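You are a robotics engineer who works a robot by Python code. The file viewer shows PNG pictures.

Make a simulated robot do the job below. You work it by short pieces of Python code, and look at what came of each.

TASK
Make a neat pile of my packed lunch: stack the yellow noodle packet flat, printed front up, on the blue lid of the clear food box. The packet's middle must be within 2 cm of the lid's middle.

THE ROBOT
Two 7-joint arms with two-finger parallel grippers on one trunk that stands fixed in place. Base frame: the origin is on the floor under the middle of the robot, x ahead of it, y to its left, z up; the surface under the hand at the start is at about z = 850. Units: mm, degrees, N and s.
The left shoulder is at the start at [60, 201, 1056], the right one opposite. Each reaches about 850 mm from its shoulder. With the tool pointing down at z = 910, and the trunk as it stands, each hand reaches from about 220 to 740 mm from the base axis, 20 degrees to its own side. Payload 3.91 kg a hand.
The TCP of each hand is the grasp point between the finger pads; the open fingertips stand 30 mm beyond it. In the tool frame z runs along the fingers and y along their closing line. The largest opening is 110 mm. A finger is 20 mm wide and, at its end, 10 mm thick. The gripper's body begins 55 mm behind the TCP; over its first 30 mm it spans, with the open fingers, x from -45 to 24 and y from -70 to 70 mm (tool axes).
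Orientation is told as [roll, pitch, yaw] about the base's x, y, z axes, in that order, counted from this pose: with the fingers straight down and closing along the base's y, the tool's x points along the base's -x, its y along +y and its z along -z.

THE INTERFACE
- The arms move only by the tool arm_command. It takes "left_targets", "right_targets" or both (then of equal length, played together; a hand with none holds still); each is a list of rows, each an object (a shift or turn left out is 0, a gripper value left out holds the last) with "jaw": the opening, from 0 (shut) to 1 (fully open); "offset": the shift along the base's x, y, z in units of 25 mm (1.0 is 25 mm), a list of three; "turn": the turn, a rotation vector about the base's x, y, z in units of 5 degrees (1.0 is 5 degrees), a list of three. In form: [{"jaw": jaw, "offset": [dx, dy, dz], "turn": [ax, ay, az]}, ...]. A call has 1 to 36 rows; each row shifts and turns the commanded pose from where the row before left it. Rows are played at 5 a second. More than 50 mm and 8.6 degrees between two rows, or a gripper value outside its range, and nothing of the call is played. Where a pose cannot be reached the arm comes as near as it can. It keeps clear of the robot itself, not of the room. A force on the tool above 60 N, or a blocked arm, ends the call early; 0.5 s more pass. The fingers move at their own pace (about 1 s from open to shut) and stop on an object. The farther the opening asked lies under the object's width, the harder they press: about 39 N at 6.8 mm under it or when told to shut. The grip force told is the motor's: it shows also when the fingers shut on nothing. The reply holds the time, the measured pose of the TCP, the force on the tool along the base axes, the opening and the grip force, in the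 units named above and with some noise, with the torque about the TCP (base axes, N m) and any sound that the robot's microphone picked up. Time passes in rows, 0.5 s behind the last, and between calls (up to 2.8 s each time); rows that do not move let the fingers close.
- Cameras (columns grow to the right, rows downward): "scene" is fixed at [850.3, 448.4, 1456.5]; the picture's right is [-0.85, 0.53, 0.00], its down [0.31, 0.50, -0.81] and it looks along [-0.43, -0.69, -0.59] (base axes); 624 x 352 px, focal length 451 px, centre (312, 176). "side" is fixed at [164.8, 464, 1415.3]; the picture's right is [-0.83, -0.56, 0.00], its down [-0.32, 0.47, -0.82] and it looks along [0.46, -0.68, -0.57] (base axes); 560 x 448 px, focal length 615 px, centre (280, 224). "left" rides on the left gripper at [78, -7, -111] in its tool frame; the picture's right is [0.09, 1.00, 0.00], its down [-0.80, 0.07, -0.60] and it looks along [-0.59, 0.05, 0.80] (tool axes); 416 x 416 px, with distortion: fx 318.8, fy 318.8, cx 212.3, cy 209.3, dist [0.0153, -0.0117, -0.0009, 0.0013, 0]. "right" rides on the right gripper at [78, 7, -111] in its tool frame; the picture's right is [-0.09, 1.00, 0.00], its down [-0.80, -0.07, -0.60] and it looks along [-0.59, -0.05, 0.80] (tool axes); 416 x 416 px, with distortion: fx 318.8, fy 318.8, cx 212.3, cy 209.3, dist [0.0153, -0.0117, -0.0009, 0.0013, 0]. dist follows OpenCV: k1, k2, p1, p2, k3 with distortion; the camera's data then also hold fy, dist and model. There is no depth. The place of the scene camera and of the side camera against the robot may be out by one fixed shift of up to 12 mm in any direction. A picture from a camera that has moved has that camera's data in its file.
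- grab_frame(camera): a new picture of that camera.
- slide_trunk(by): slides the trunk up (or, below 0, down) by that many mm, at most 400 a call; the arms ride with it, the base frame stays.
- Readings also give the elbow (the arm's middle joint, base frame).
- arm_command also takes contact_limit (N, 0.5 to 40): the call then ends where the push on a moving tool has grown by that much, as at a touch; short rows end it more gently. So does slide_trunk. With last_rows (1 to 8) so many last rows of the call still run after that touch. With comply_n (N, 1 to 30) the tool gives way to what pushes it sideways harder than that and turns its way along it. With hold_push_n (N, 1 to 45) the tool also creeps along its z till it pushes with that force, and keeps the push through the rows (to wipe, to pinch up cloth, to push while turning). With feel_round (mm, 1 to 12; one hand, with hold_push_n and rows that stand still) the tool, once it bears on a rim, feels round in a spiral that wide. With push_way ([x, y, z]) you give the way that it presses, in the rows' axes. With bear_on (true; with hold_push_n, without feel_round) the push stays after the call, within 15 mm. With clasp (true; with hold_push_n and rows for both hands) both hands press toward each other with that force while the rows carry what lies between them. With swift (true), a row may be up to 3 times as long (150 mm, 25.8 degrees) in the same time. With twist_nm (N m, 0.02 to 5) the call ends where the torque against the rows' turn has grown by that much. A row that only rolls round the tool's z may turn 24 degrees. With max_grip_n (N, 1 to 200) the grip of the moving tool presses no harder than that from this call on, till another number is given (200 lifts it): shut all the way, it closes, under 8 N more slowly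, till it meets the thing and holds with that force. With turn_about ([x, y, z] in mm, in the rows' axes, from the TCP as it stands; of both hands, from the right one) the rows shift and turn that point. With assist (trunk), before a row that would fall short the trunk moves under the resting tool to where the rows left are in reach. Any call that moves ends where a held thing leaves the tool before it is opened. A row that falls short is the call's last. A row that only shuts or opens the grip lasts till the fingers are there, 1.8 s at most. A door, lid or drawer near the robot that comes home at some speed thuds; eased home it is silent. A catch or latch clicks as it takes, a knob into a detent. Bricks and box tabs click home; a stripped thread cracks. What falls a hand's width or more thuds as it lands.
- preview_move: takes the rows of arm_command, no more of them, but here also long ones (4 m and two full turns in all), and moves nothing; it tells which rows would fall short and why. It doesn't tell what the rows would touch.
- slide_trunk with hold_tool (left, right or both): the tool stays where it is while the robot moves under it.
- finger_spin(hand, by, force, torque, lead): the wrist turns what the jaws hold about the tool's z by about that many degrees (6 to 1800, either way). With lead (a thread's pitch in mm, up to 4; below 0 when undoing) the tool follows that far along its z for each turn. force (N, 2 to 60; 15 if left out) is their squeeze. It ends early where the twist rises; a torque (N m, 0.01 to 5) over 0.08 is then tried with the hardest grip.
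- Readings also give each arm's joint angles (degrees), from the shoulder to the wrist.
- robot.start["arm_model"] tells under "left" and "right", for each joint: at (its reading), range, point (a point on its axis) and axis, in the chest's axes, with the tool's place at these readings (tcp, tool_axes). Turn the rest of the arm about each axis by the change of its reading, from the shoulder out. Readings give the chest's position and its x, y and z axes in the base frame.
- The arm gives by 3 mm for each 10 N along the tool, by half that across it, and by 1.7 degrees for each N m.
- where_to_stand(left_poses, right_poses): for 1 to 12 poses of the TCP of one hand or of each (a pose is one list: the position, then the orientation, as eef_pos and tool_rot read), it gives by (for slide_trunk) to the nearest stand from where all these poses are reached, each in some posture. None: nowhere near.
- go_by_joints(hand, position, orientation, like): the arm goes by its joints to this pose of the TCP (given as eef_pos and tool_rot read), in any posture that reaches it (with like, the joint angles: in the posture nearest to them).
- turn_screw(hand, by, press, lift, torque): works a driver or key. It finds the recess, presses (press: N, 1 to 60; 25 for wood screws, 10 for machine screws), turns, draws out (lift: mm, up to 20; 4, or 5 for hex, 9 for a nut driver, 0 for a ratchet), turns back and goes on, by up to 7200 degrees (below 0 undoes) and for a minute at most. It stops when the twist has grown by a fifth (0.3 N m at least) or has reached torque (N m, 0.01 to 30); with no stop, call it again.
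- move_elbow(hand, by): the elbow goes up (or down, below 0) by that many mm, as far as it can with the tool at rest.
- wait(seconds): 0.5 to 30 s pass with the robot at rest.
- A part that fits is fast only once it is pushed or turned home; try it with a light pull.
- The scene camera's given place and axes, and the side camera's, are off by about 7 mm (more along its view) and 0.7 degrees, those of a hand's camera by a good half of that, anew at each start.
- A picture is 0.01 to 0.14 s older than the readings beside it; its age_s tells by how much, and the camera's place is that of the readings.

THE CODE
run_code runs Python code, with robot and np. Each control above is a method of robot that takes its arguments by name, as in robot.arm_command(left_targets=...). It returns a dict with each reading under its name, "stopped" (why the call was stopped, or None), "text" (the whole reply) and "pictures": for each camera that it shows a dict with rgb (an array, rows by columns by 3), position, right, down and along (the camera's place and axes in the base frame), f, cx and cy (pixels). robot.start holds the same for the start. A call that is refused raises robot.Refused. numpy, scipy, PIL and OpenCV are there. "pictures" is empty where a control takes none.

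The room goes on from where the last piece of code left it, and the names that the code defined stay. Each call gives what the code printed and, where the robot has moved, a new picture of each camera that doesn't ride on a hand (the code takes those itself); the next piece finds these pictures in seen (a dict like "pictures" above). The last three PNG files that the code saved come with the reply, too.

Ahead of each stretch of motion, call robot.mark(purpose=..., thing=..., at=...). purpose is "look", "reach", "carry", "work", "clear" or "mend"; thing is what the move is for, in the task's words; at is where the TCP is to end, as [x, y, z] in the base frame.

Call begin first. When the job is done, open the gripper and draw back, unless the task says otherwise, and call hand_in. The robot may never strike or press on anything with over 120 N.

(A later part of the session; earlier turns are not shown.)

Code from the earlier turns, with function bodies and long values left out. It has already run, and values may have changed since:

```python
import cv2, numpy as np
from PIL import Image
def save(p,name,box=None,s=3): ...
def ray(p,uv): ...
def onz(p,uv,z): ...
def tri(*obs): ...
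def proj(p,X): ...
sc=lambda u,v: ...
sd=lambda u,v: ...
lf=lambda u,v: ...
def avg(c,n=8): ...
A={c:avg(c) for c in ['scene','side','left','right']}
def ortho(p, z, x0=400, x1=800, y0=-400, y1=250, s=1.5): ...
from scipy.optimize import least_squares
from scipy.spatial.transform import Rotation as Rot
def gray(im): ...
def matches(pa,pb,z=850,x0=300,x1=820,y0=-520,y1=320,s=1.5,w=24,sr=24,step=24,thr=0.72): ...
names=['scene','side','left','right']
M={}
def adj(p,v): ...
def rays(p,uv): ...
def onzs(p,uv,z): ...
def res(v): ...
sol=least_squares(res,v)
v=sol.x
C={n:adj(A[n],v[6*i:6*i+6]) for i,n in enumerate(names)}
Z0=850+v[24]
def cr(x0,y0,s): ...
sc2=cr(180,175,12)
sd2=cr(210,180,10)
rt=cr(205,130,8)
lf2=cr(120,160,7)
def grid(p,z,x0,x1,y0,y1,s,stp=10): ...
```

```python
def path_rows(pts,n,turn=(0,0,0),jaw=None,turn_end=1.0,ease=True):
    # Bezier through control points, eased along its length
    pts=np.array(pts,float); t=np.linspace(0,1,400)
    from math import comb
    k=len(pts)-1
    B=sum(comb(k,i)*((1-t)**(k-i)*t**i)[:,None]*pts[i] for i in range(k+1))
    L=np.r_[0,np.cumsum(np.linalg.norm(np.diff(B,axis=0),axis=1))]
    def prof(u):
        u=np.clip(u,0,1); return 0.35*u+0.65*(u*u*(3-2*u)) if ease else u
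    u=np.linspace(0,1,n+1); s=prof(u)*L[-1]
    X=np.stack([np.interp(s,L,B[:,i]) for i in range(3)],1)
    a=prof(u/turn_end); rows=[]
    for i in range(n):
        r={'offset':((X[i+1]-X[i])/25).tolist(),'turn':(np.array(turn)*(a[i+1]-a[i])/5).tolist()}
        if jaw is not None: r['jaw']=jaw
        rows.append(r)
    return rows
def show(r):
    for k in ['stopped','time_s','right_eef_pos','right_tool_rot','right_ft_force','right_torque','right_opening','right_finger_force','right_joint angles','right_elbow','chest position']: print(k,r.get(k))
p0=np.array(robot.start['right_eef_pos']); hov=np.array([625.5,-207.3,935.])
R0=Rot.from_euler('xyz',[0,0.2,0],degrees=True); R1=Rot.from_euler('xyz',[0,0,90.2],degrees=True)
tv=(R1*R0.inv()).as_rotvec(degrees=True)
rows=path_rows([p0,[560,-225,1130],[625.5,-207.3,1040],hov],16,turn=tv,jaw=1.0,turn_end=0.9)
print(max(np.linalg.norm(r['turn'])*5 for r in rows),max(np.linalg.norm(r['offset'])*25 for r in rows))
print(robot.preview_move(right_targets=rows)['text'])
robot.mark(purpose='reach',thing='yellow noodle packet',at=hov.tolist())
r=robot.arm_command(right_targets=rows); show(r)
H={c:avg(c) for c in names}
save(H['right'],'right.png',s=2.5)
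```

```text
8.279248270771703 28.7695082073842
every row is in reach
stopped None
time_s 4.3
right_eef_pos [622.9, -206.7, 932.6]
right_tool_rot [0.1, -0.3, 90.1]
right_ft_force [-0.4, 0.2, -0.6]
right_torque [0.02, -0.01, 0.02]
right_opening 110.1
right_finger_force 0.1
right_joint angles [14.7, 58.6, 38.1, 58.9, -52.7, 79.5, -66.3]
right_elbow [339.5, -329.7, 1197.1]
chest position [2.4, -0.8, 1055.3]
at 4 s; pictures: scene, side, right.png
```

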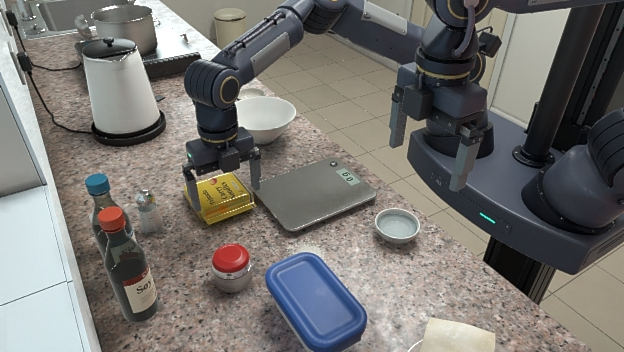

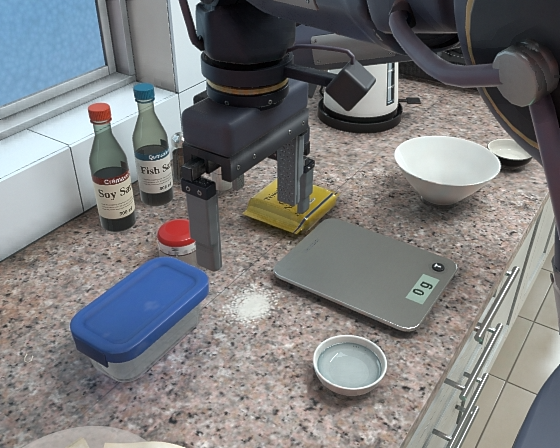

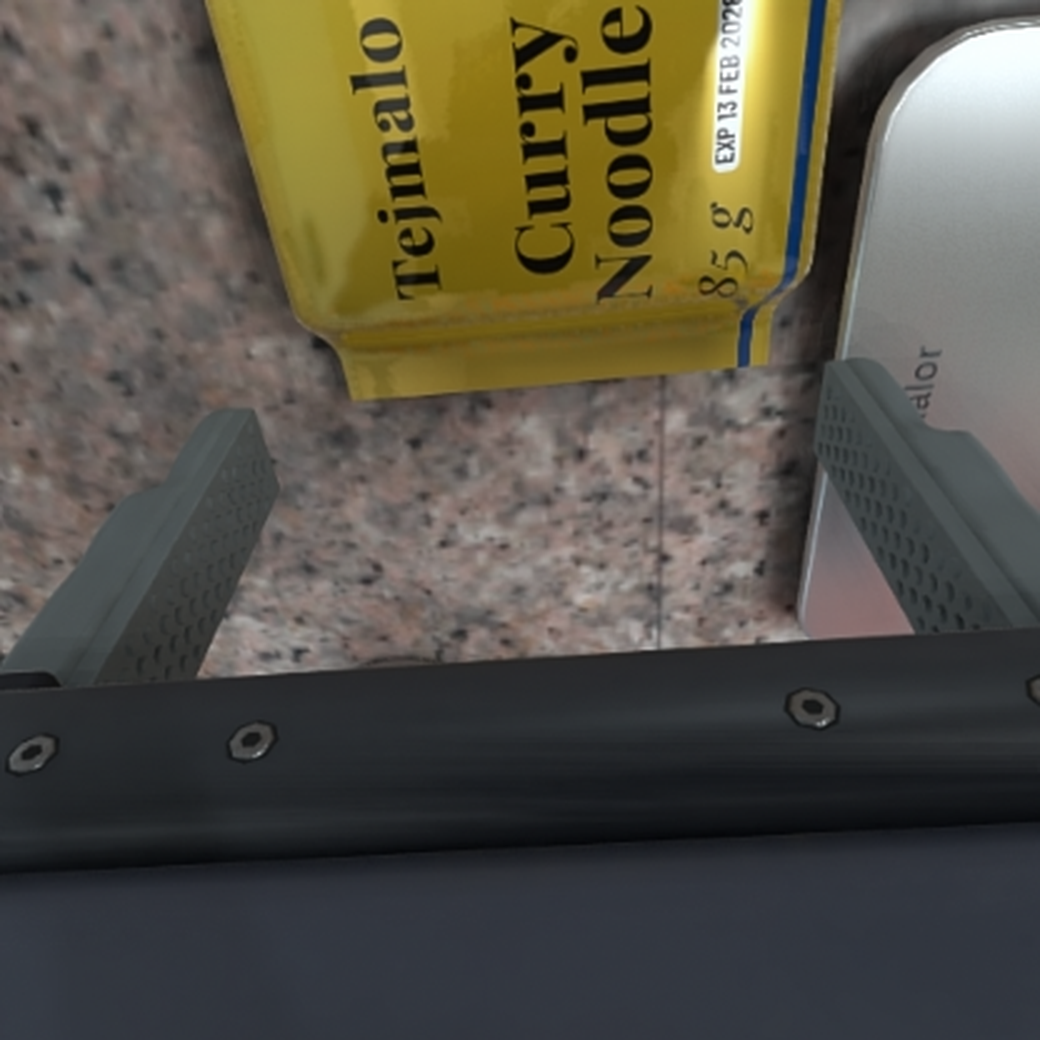

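```python
print(r['text'])
print({k:v_ for k,v_ in H['right'].items() if k!='rgb'})
H2={c:avg(c) for c in names}
for c in names: print(c,np.abs(H2[c]['rgb']-H[c]['rgb']).mean())
D={n:adj(H2[n],v[6*i:6*i+6]) for i,n in enumerate(names) if n!='right'}
Image.fromarray(np.hstack([grid(p,864,530,720,-380,-120,2.5) for p in[D['scene'],D['side'],H2['right']]])).save('o.png')
save(H2['scene'],'scene.png',(170,130,290,240),s=9)
save(H2['side'],'side.png',(210,140,350,250),s=8)
```

```text
time_s: 4.3
left_eef_pos: [436.3, 92.9, 1121.3]
left_tool_rot: [0.1, 0.3, -0.1]
left_ft_force: [0.3, 0.1, 0.2]
left_torque: [0.0, -0.01, 0.0]
left_opening: 110.1
left_finger_force: 0.0
left_joint angles: [-28.3, 21.6, -1.0, 86.4, -17.6, 81.9, 31.3]
left_elbow: [167.3, 255.2, 1371.2]
right_eef_pos: [622.9, -206.7, 932.6]
right_tool_rot: [0.1, -0.3, 90.1]
right_ft_force: [-0.4, 0.2, -0.6]
right_torque: [0.02, -0.01, 0.02]
right_opening: 110.1
right_finger_force: 0.1
right_joint angles: [14.7, 58.6, 38.1, 58.9, -52.7, 79.5, -66.3]
right_elbow: [339.5, -329.7, 1197.1]
right joints allow a turn about the tool's z of: [280.0, -110.0]
trunk travel left (down, up): [-500.0, 90.0]
chest position: [2.4, -0.8, 1055.3]
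chest axes: [[1.0, 0.0, -0.0023], [0.0, 1.0, 0.0003], [0.0023, -0.0003, 1.0]]
{'position': array([ 616.4, -284.4, 1043.4]), 'right': array([-9.963e-01,  8.590e-02, -5.000e-04]), 'down': array([0.0687, 0.7994, 0.597 ]), 'along': array([ 0.0517,  0.5946, -0.8023]), 'f': 318.8, 'cx': 212.3, 'cy': 209.3, 'fy': 318.8, 'dist': array([ 0.0153, -0.0117, -0.0009,  0.0013,  0.    ]), 'model': 'radial', 'age_s': 0.026}
scene 0.31855345
side 0.327986
left 3.665756
right 0.6622045
at 4 s; pictures: o.png, scene.png, side.png
```

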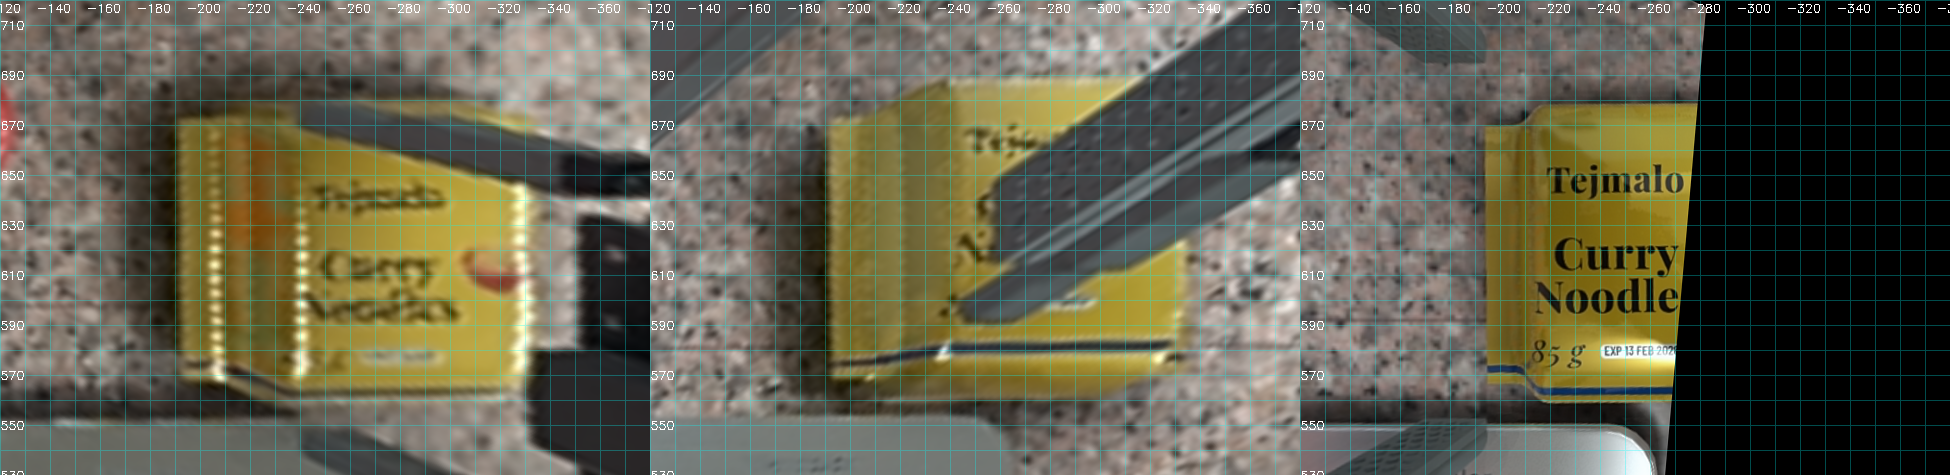

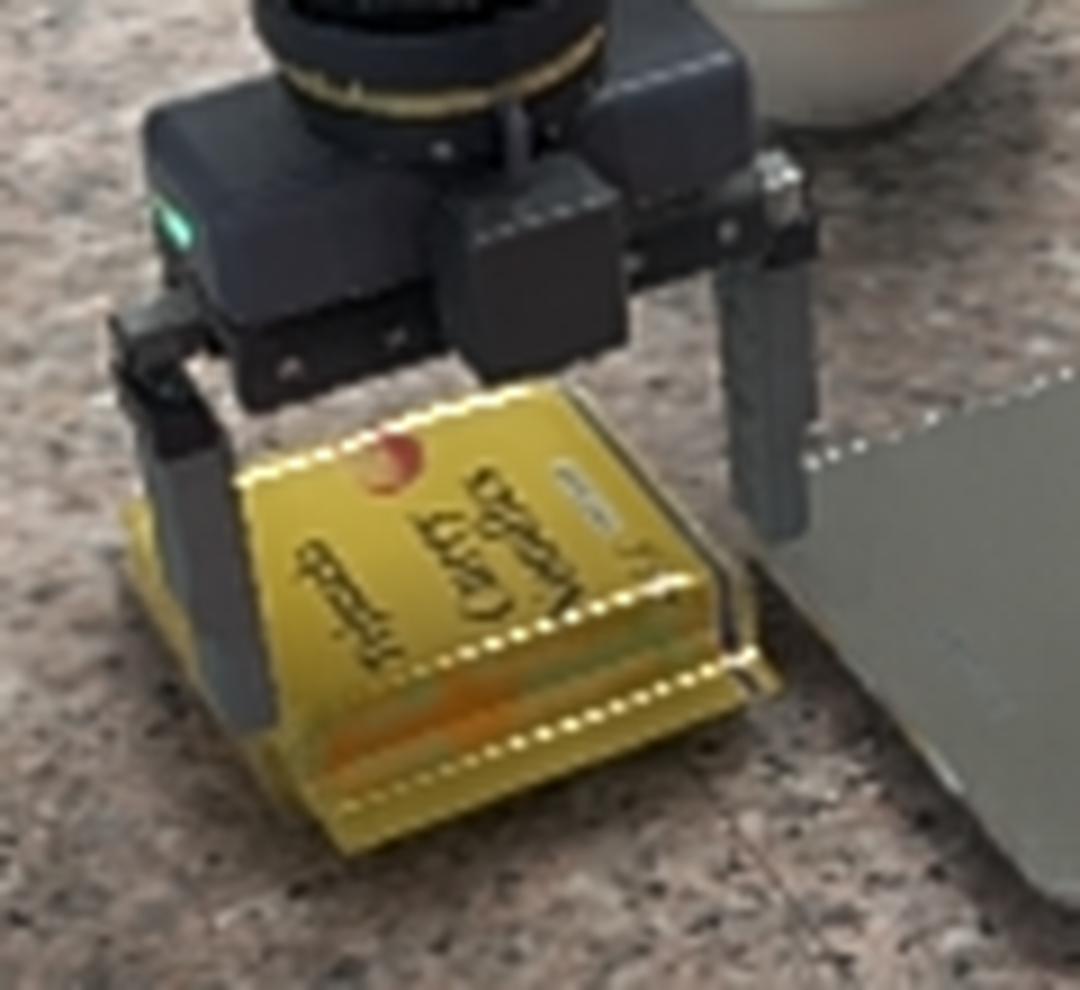

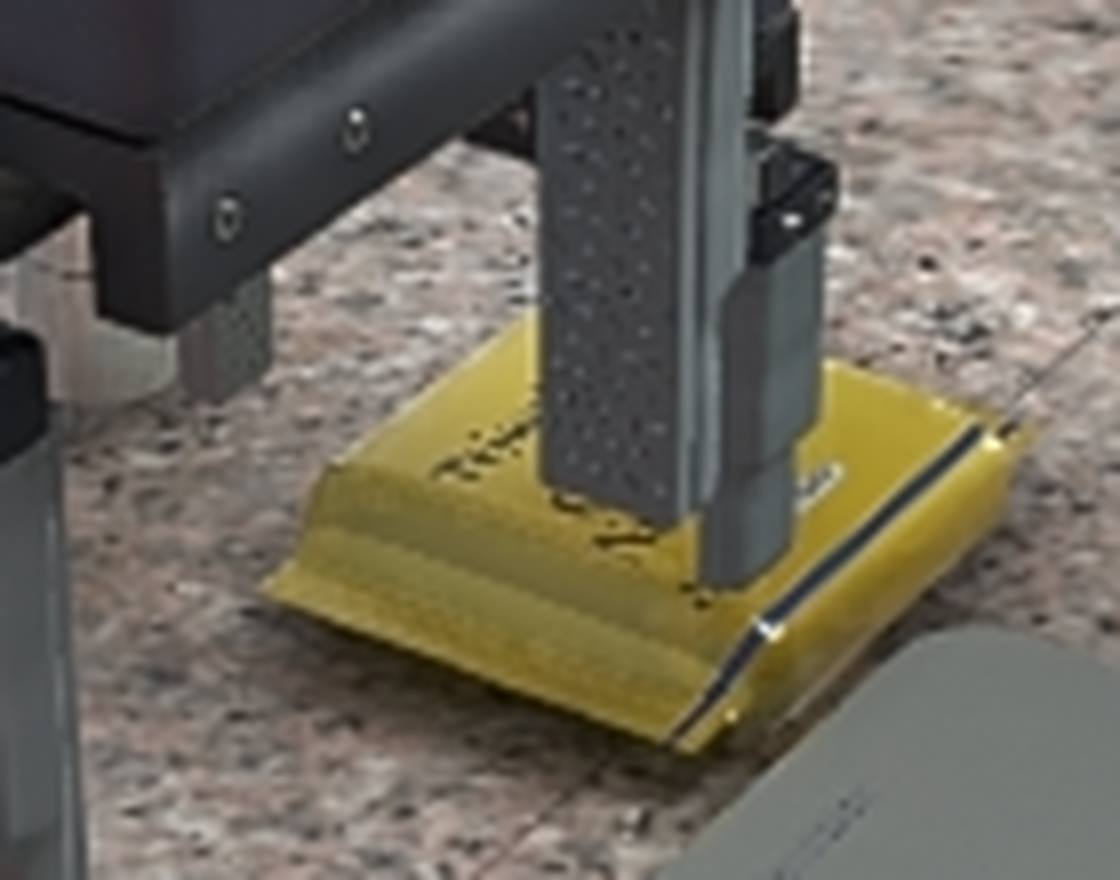

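```python
def cur_pose(n=6):
    rr=[robot.grab_frame(camera='right') for _ in range(n)]
    if 'right_eef_pos' not in rr[0]: print(rr[0].keys()); return None
    return np.mean([x['right_eef_pos'] for x in rr],0),np.mean([x['right_tool_rot'] for x in rr],0)
print(cur_pose())
def toolR(rpy): return Rot.from_euler('xyz',rpy,degrees=True).as_matrix()@np.diag([-1,1,-1.])
im=Image.fromarray(H2['right']['rgb'].astype(np.uint8))
a=im.crop((70,145,130,215)).resize((720,840),Image.BICUBIC); b=im.crop((305,125,365,195)).resize((720,840),Image.BICUBIC)
Image.fromarray(np.clip(np.hstack([np.array(a),np.array(b)]).astype(float)*1.5,0,255).astype(np.uint8)).save('o.png')
Image.fromarray(grid(H2['right'],864,540,700,-290,-170,7)).save('o2.png')
for c,p in [('scene0',C['scene']),('side0',C['side']),('right0',C['right'])]:
    m=matches(p,H2['right'],Z0,x0=480,x1=800,y0=-320,y1=-20,step=16,thr=0.65,w=20,sr=15)
    d=np.array([k[3]-k[2] for k in m]); print(c,len(d),np.median(d,0),np.std(d,0))
```

```text
dict_keys(['stopped', 'text', 'taken', 'pictures'])
None
scene0 88 [-2.28199148 -2.43895575  0.        ] [1.06233819 1.9122425  0.        ]
side0 37 [-1.65689341 -2.76447831  0.        ] [0.75549644 0.4739651  0.        ]
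right0 68 [-2.4858585  -2.58843153  0.        ] [0.50471581 0.49862765 0.        ]
at 4 s; pictures: o.png, o2.png
```

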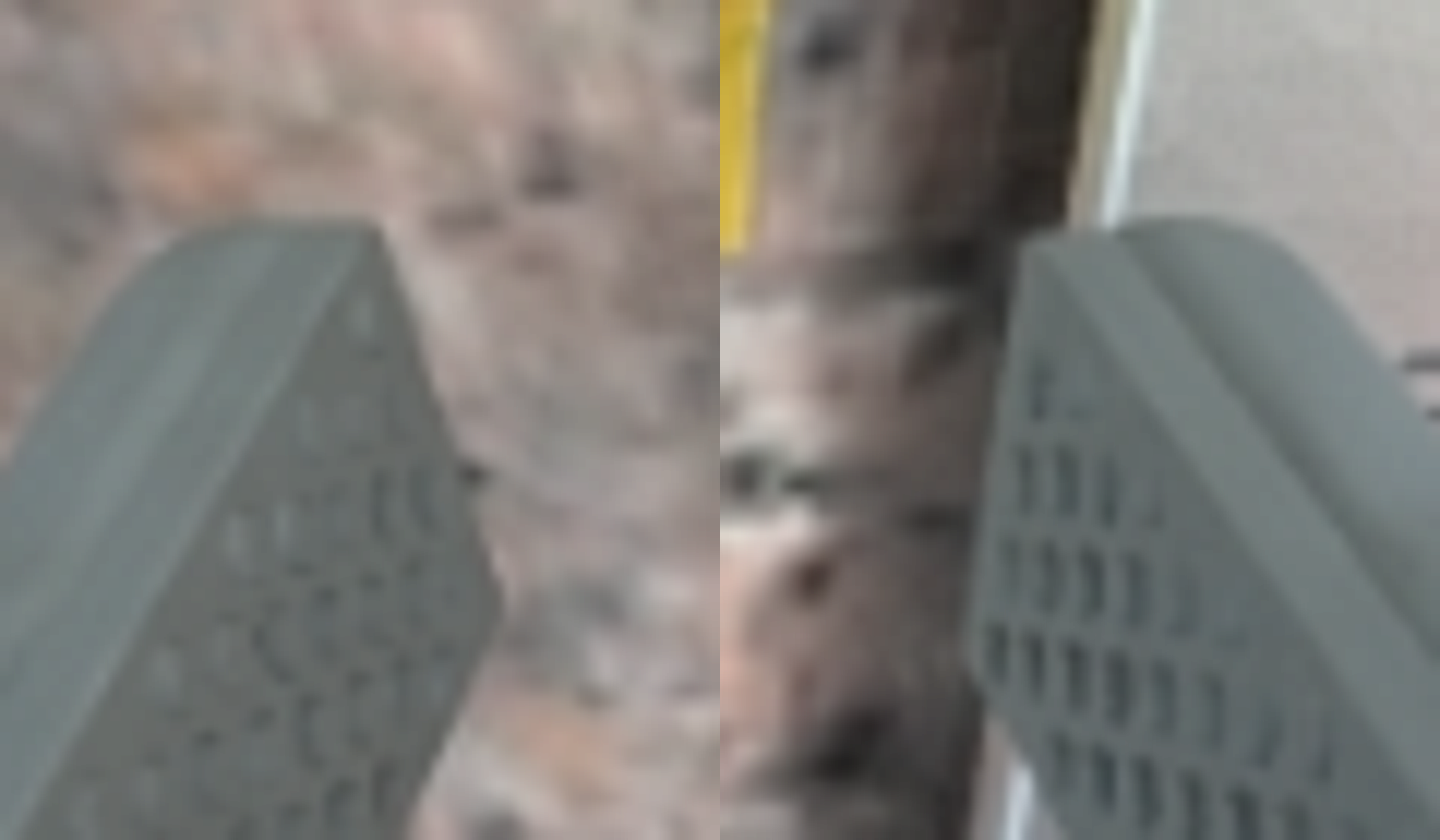

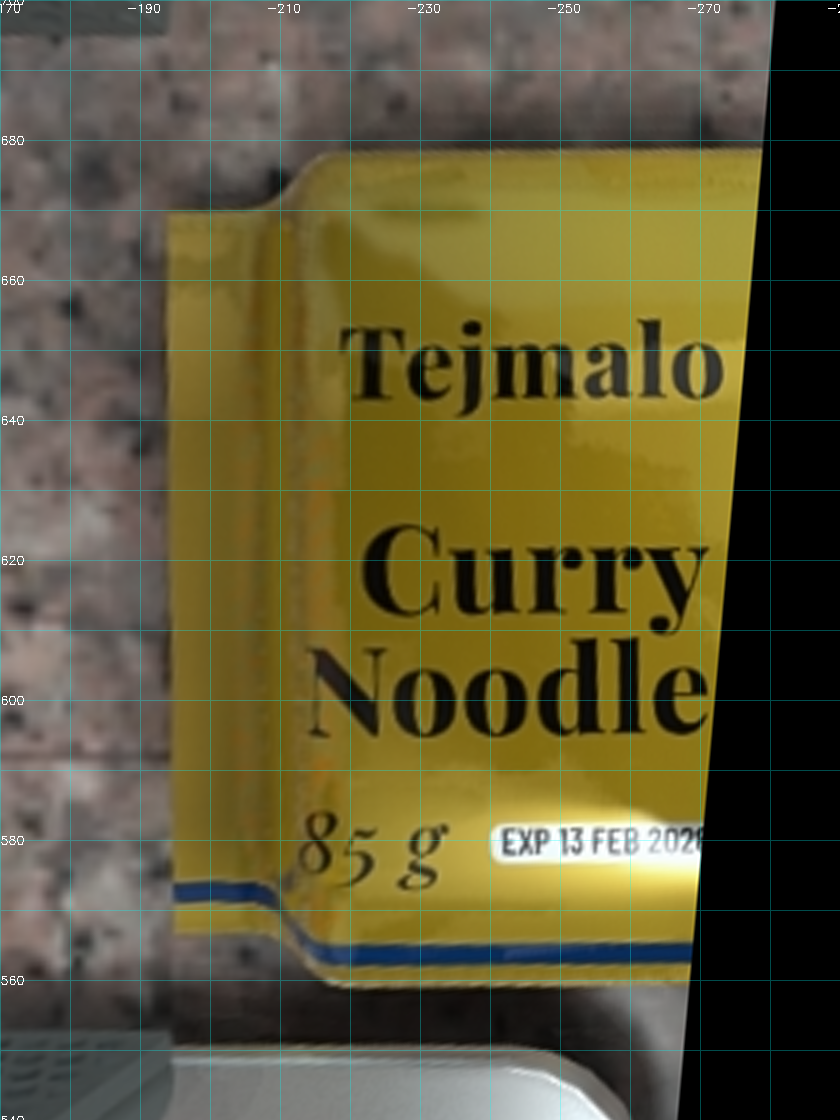

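```python
V={'scene':A['scene'],'side':A['side'],'left':A['left'],'right':A['right'],'right1':H2['right']}
M2=dict(M)
for c in ['scene','side','right']:
    m=matches(C[c],H2['right'],Z0,x0=480,x1=800,y0=-320,y1=-20,step=12,thr=0.7,w=20,sr=15)
    d=np.array([k[3]-k[2] for k in m]); md=np.median(d,0)
    M2[c,'right1']=[k for k,e in zip(m,d) if np.linalg.norm(e-md)<3]
def toolframe(p):
    # nominal tool frame from the camera's given pose (right hand)
    Rt=np.array([[-0.0872,0.9962,0.0],[-0.80,-0.07,-0.60],[-0.59,-0.05,0.80]])
    return Rt
s0=robot.start
T0=toolR(s0['right_tool_rot']); T1=toolR([0.1,-0.3,90.1])
Rc0=np.stack([A['right'][k] for k in['right','down','along']]); Rc1=np.stack([H2['right'][k] for k in['right','down','along']])
RcT=(Rc0@T0+Rc1@T1)/2; print(RcT.round(4))
pcT=(T0.T@(A['right']['position']-s0['right_eef_pos'])+T1.T@(H2['right']['position']-np.array([622.9,-206.7,932.6])))/2; print(pcT)
def tool_of(p):
    Rc=np.stack([p[k] for k in['right','down','along']]); T=Rc.T@RcT
    u,_,w=np.linalg.svd(T); T=u@w
    return p['position']-T@pcT,T
def adj_hand(p,m):
    t,T=tool_of(p); return adj(p,np.r_[T@m[:3],T@m[3:]])
fa=cr(70,145,12); fb=cr(305-60,125,12)
tips=[fa(381,230),fa(507,610),fb(1026,236),fb(968,665)]
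def cams(w):
    Cc={n:adj(V[n],w[6*i:6*i+6]) for i,n in enumerate(['scene','side','left'])}
    Cc['right']=adj(adj_hand(V['right'],w[18:24]),w[25:31]); Cc['right1']=adj_hand(V['right1'],w[18:24])
    return Cc
def res2(w):
    Cc=cams(w); z=850+w[24]; r=[]
    for (a,b),m in M2.items():
        e=(onzs(Cc[a],[k[0] for k in m],z)-onzs(Cc[b],[k[1] for k in m],z))[:,:2].ravel()/0.5
        r.append(np.sign(e)*np.sqrt(np.log1p(e*e)))
    for i in range(4):
        sp,sr=(7,0.5) if i<2 else (2.5,0.3)
        r.append(w[6*i:6*i+3]/sp); r.append(w[6*i+3:6*i+6]/sr)
    r.append([w[24]/3]); r.append(w[25:28]/0.7); r.append(w[28:31]/0.15)
    t,T=tool_of(V['right1']); hw=10+w[31]; zt=30+w[32]
    Xs=t+np.array([[hw,-55,zt],[-hw,-55,zt],[hw,55,zt],[-hw,55,zt]])@T.T
    r.append((proj(Cc['right1'],Xs)-np.array(tips)).ravel()/0.4); r.append(w[31:33]/0.7)
    return np.concatenate(r)
w0=np.zeros(33); w0[:18]=v[:18]
sol=least_squares(res2,w0); w=sol.x; print(w[:24].reshape(4,6).round(2),w[24:].round(2)); print(res2(w)[-10:].round(2))
C2=cams(w); Z0=850+w[24]
for (a,b),m in M2.items():
    e=(onzs(C2[a],[k[0] for k in m],Z0)-onzs(C2[b],[k[1] for k in m],Z0))[:,:2]; print(a,b,len(m),np.median(np.abs(e),0).round(2))
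print(tool_of(V['right1']))
N={'scene':adj(H2['scene'],w[0:6]),'side':adj(H2['side'],w[6:12]),'right1':C2['right1']}
Image.fromarray(np.hstack([grid(C2[c],866,555,705,-290,-130,4,5) for c in['scene','side','right']])).save('o.png')
Image.fromarray(np.hstack([grid(N[c],866,550,700,-345,-185,4,5) for c in N])).save('o2.png')
```

```text
[[-8.770e-02  9.962e-01  8.000e-04]
 [-8.011e-01 -7.000e-02 -5.945e-01]
 [-5.921e-01 -5.280e-02  8.041e-01]]
[  77.99261783    7.11484085 -109.65941416]
[[-1.39  0.32 -6.14  0.54  0.59 -0.23]
 [-0.11 -3.4  -3.35 -0.1   0.25 -0.14]
 [ 1.05 -4.84 -4.81 -0.3   0.2  -0.42]
 [ 1.05 -1.93  0.12 -0.18  0.05 -0.08]] [-2.18 -0.05  0.94  0.78  0.   -0.12  0.06 -0.41 -0.6 ]
[-0.19 -1.42  0.41  0.64 -0.02  1.39 -0.62 -0.6  -0.59 -0.86]
scene side 125 [0.06 0.06]
scene right 64 [0.06 0.1 ]
side left 186 [0.04 0.04]
side right 162 [0.07 0.08]
left right 16 [0.04 0.08]
scene right1 122 [0.1  0.08]
side right1 61 [0.05 0.07]
right right1 103 [0.09 0.09]
(array([ 623.36555178, -206.05505824,  933.98241595]), array([[ 1.78223873e-03, -9.99998407e-01, -9.37107836e-05],
       [-9.99993601e-01, -1.78252084e-03,  3.10179184e-03],
       [-3.10195394e-03,  8.81820504e-05, -9.99995185e-01]]))
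at 4 s; pictures: o.png, o2.png
```

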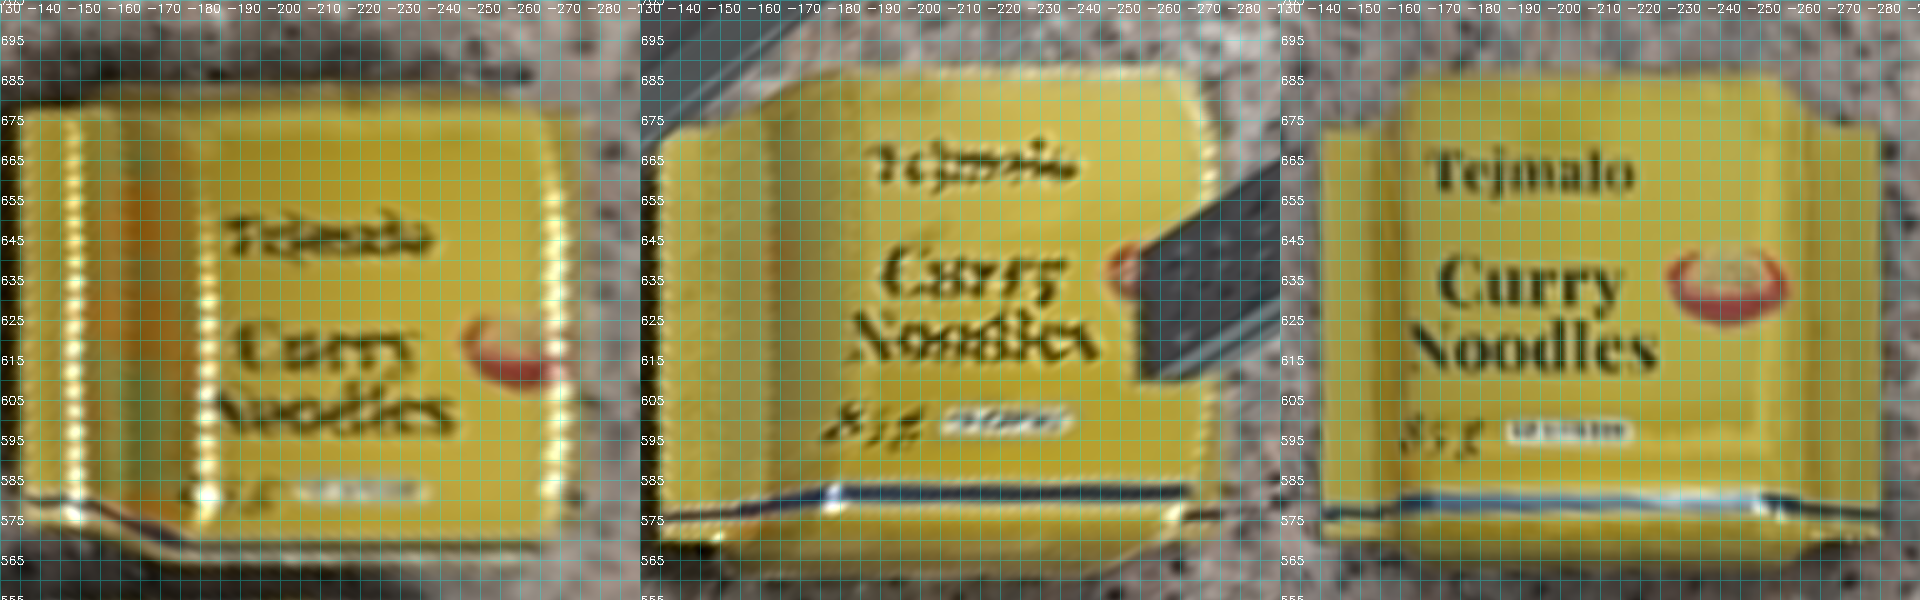

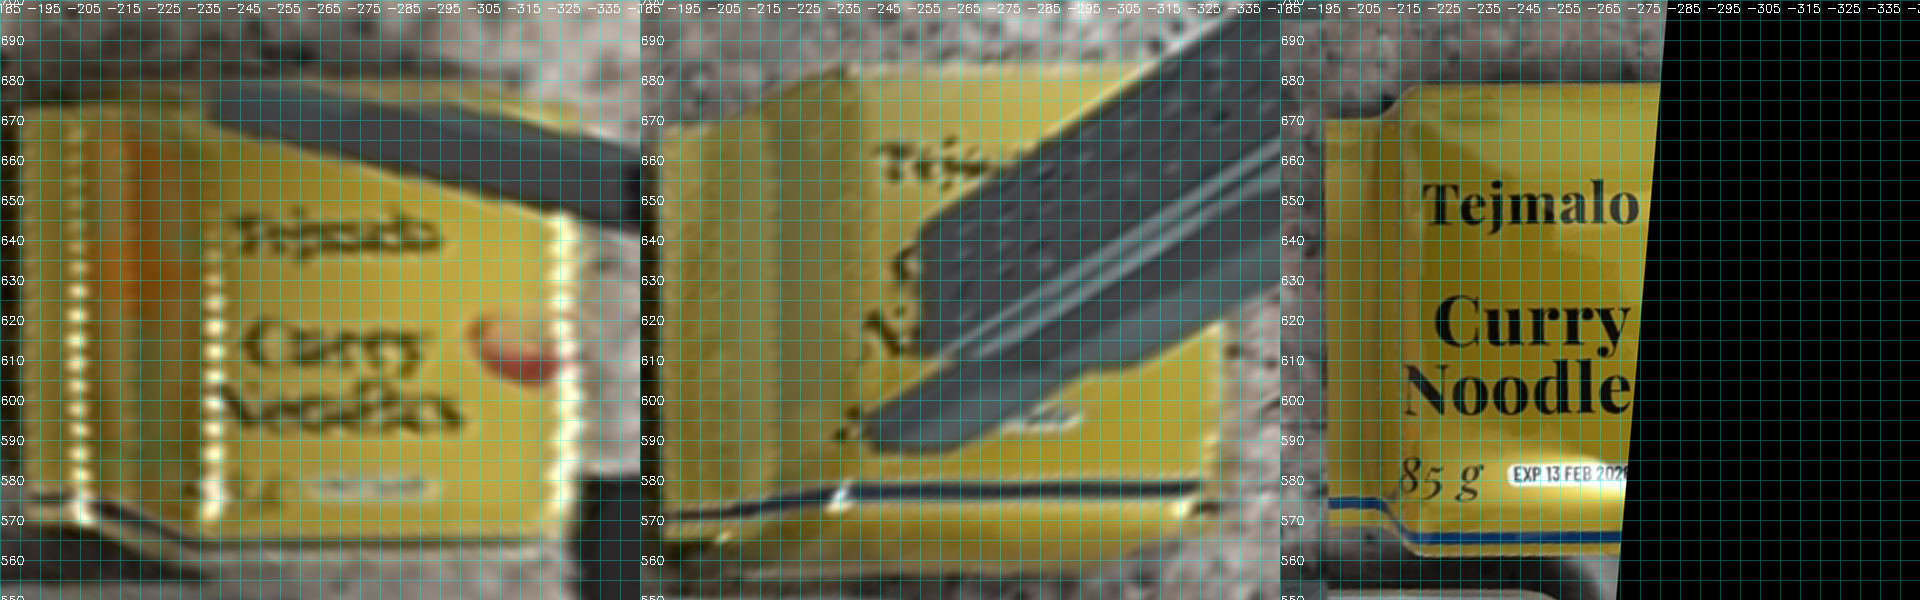

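```python
sc3=cr(170,130,9); sd3=cr(210,140,8); r1=cr(0,0,2.5)
a=tri((N['scene'],sc3(785,690)),(N['side'],sd3(695,756)),(N['right1'],r1(768,365))); print('near +y',a)
b=tri((N['scene'],sc3(346,858)),(N['side'],sd3(258,590)),(N['right1'],r1(352,401))); print('far +y',b)
print('near -y',onz(N['side'],sd3(1038,428),863),'far -y',onz(N['scene'],sc3(120,510),863))
print('old',tri((C2['scene'],sc2(1050,580)),(C2['side'],sd2(635,716)),(C2['right'],rt(888,228))),tri((C2['side'],sd2(1112,290)),(C2['right'],rt(120,290))))
print('lid smudge',tri((C2['scene'],sc(760,712)),(C2['side'],sd(403,541)),(C2['left'],lf2(570,385))))
print('red',tri((C2['scene'],sc(303,518)),(C2['side'],sd(510,240))))
print('kettle knob',onz(N['scene'],(108,42),1070),'kettle base',onz(N['scene'],(130,145),850),onz(N['scene'],(165,125),850),onz(N['scene'],(93,130),850))
print('bowl',tri((N['scene'],(261,112)),(N['side'],(447,160))))
Image.fromarray(np.hstack([grid(N[c],914,540,690,-20,200,3) for c in['scene','side']]+[grid(C2['left'],914,540,690,-20,200,3)])).save('o2.png')
Lp=np.array([436.3,92.9,1121.3]); Rp=np.array([623.2,-206.4,933.3])
for pitch in (-8,-12,-16,-20):
    L=[{'offset':((np.array([614,-120,945])-Lp)/25).tolist(),'turn':[0,pitch/5,0]},{'offset':[0,0,-62/25]},{'offset':[0,-12/25,0]},{'offset':[0,0,95/25]},{'offset':[-10/25,353/25,0]},{'offset':[0,0,-29/25]},{'offset':[0,15/25,0]},{'offset':[-1,1,4]}]
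    R=[{'offset':((np.array([620,-356,930])-Rp)/25).tolist()},{'offset':[0,0,-47/25]},{'offset':[0,10/25,0]},{'offset':[0,0,95/25]},{'offset':[-10/25,353/25,0]},{'offset':[0,0,-29/25]},{'offset':[0,-15/25,0]},{'offset':[-1,-1,4]}]
    print(pitch,robot.preview_move(left_targets=L,right_targets=R)['text'])
```

```text
near +y (array([ 567.3, -194.9,  861.9]), [0.3, 0.2, 0.2])
far +y (array([ 671.4, -194.1,  861.7]), [0.5, 0.6, 0.2])
near -y [ 570.14089165 -335.37668546  863.        ] far -y [ 672.54553002 -333.03189324  863.        ]
old (array([ 572.9, -139.1,  862.3]), [0.3, 0.3, 0.2]) (array([ 574.3, -280.5,  860.1]), [0.2, 0.2])
lid smudge (array([597. ,  86.9, 911.7]), [1.6, 0.9, 0.8])
red (array([680.2, -56.8, 907.6]), [1.5, 1.5])
kettle knob [ 699.11316861 -682.45811258 1070.        ] kettle base [ 723.78140929 -576.65723767  850.        ] [ 620.54968715 -629.05993401  850.        ] [ 786.51027424 -697.77162777  850.        ]
bowl (array([ 429.5, -441. ,  922.5]), [0.7, 0.7])
-8 every row is in reach
-12 every row is in reach
-16 every row is in reach
-20 every row is in reach
at 4 s; pictures: scene, side, o2.png
```

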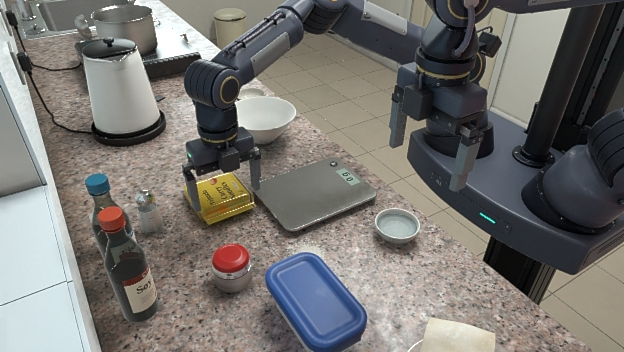

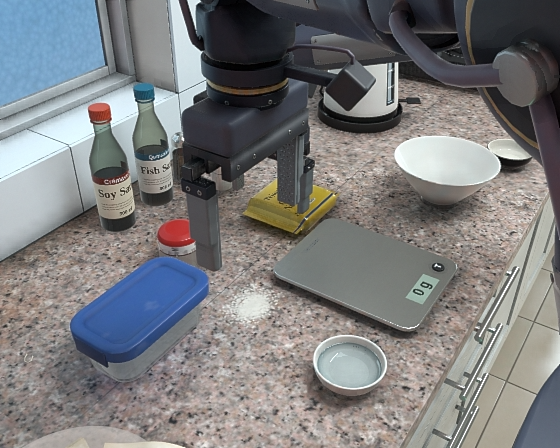

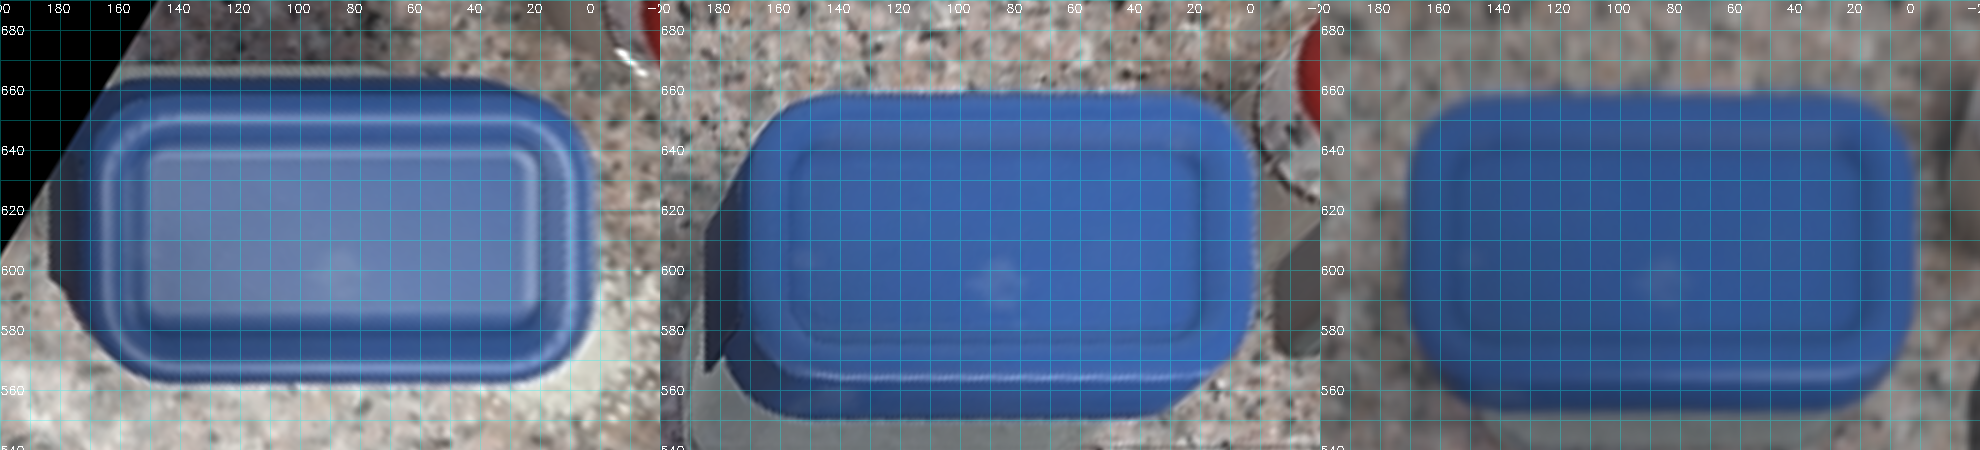

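```python
def show2(r):
    print('stopped',r['stopped'],'t',r['time_s'])
    for h in('left','right'):
        print(h,*[f"{k}={r.get(h+'_'+k)}" for k in['eef_pos','tool_rot','ft_force','torque','opening','finger_force']])
    for l in r['text'].split('\n'):
        if not l.startswith(('left_','right_','time_s','chest','trunk')): print('  ',l)
Lh=np.array([616,-120,925.]); Rh=np.array([620,-356,925.])
n=14
tvL=(Rot.from_euler('xyz',[0,-12,0.4],degrees=True)*Rot.from_euler('xyz',[0.05,0.3,-0.1],degrees=True).inv()).as_rotvec(degrees=True)
L=path_rows([Lp,[560,-70,1110],[616,-120,1030],Lh],n,turn=tvL,jaw=1.0)
R=path_rows([Rp,[622,-280,940],[620,-345,940],Rh],10,turn=[0,0.2,0.3],jaw=0.55)+[{'jaw':0.55}]*4
print(robot.preview_move(left_targets=L,right_targets=R)['text'])
robot.mark(purpose='reach',thing='yellow noodle packet',at=Lh.tolist())
r=robot.arm_command(left_targets=L,right_targets=R); show2(r)
H3={c:avg(c) for c in names}
Image.fromarray(np.hstack([H3['left']['rgb'],H3['right']['rgb']]).astype(np.uint8)).resize((1664,832),Image.LANCZOS).save('hands.png')
save(H3['scene'],'scene.png',(140,110,320,280),s=6)
save(H3['side'],'side.png',(190,110,390,290),s=5)
```

```text
every row is in reach
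stopped None t 7.7
left eef_pos=[614.8, -122.9, 923.1] tool_rot=[-0.1, -12.0, 0.6] ft_force=[0.5, 0.3, -0.5] torque=[-0.01, 0.02, -0.03] opening=110.1 finger_force=0.1
right eef_pos=[621.9, -356.7, 926.1] tool_rot=[0.3, -0.4, 90.7] ft_force=[-0.3, -0.3, 1.0] torque=[-0.01, 0.02, 0.03] opening=60.1 finger_force=0.1
   left joints allow a turn about the tool's z of: [220.0, -140.0]
   right joints allow a turn about the tool's z of: [270.0, -90.0]
at 8 s; pictures: scene, side, hands.png, scene.png, side.png
```

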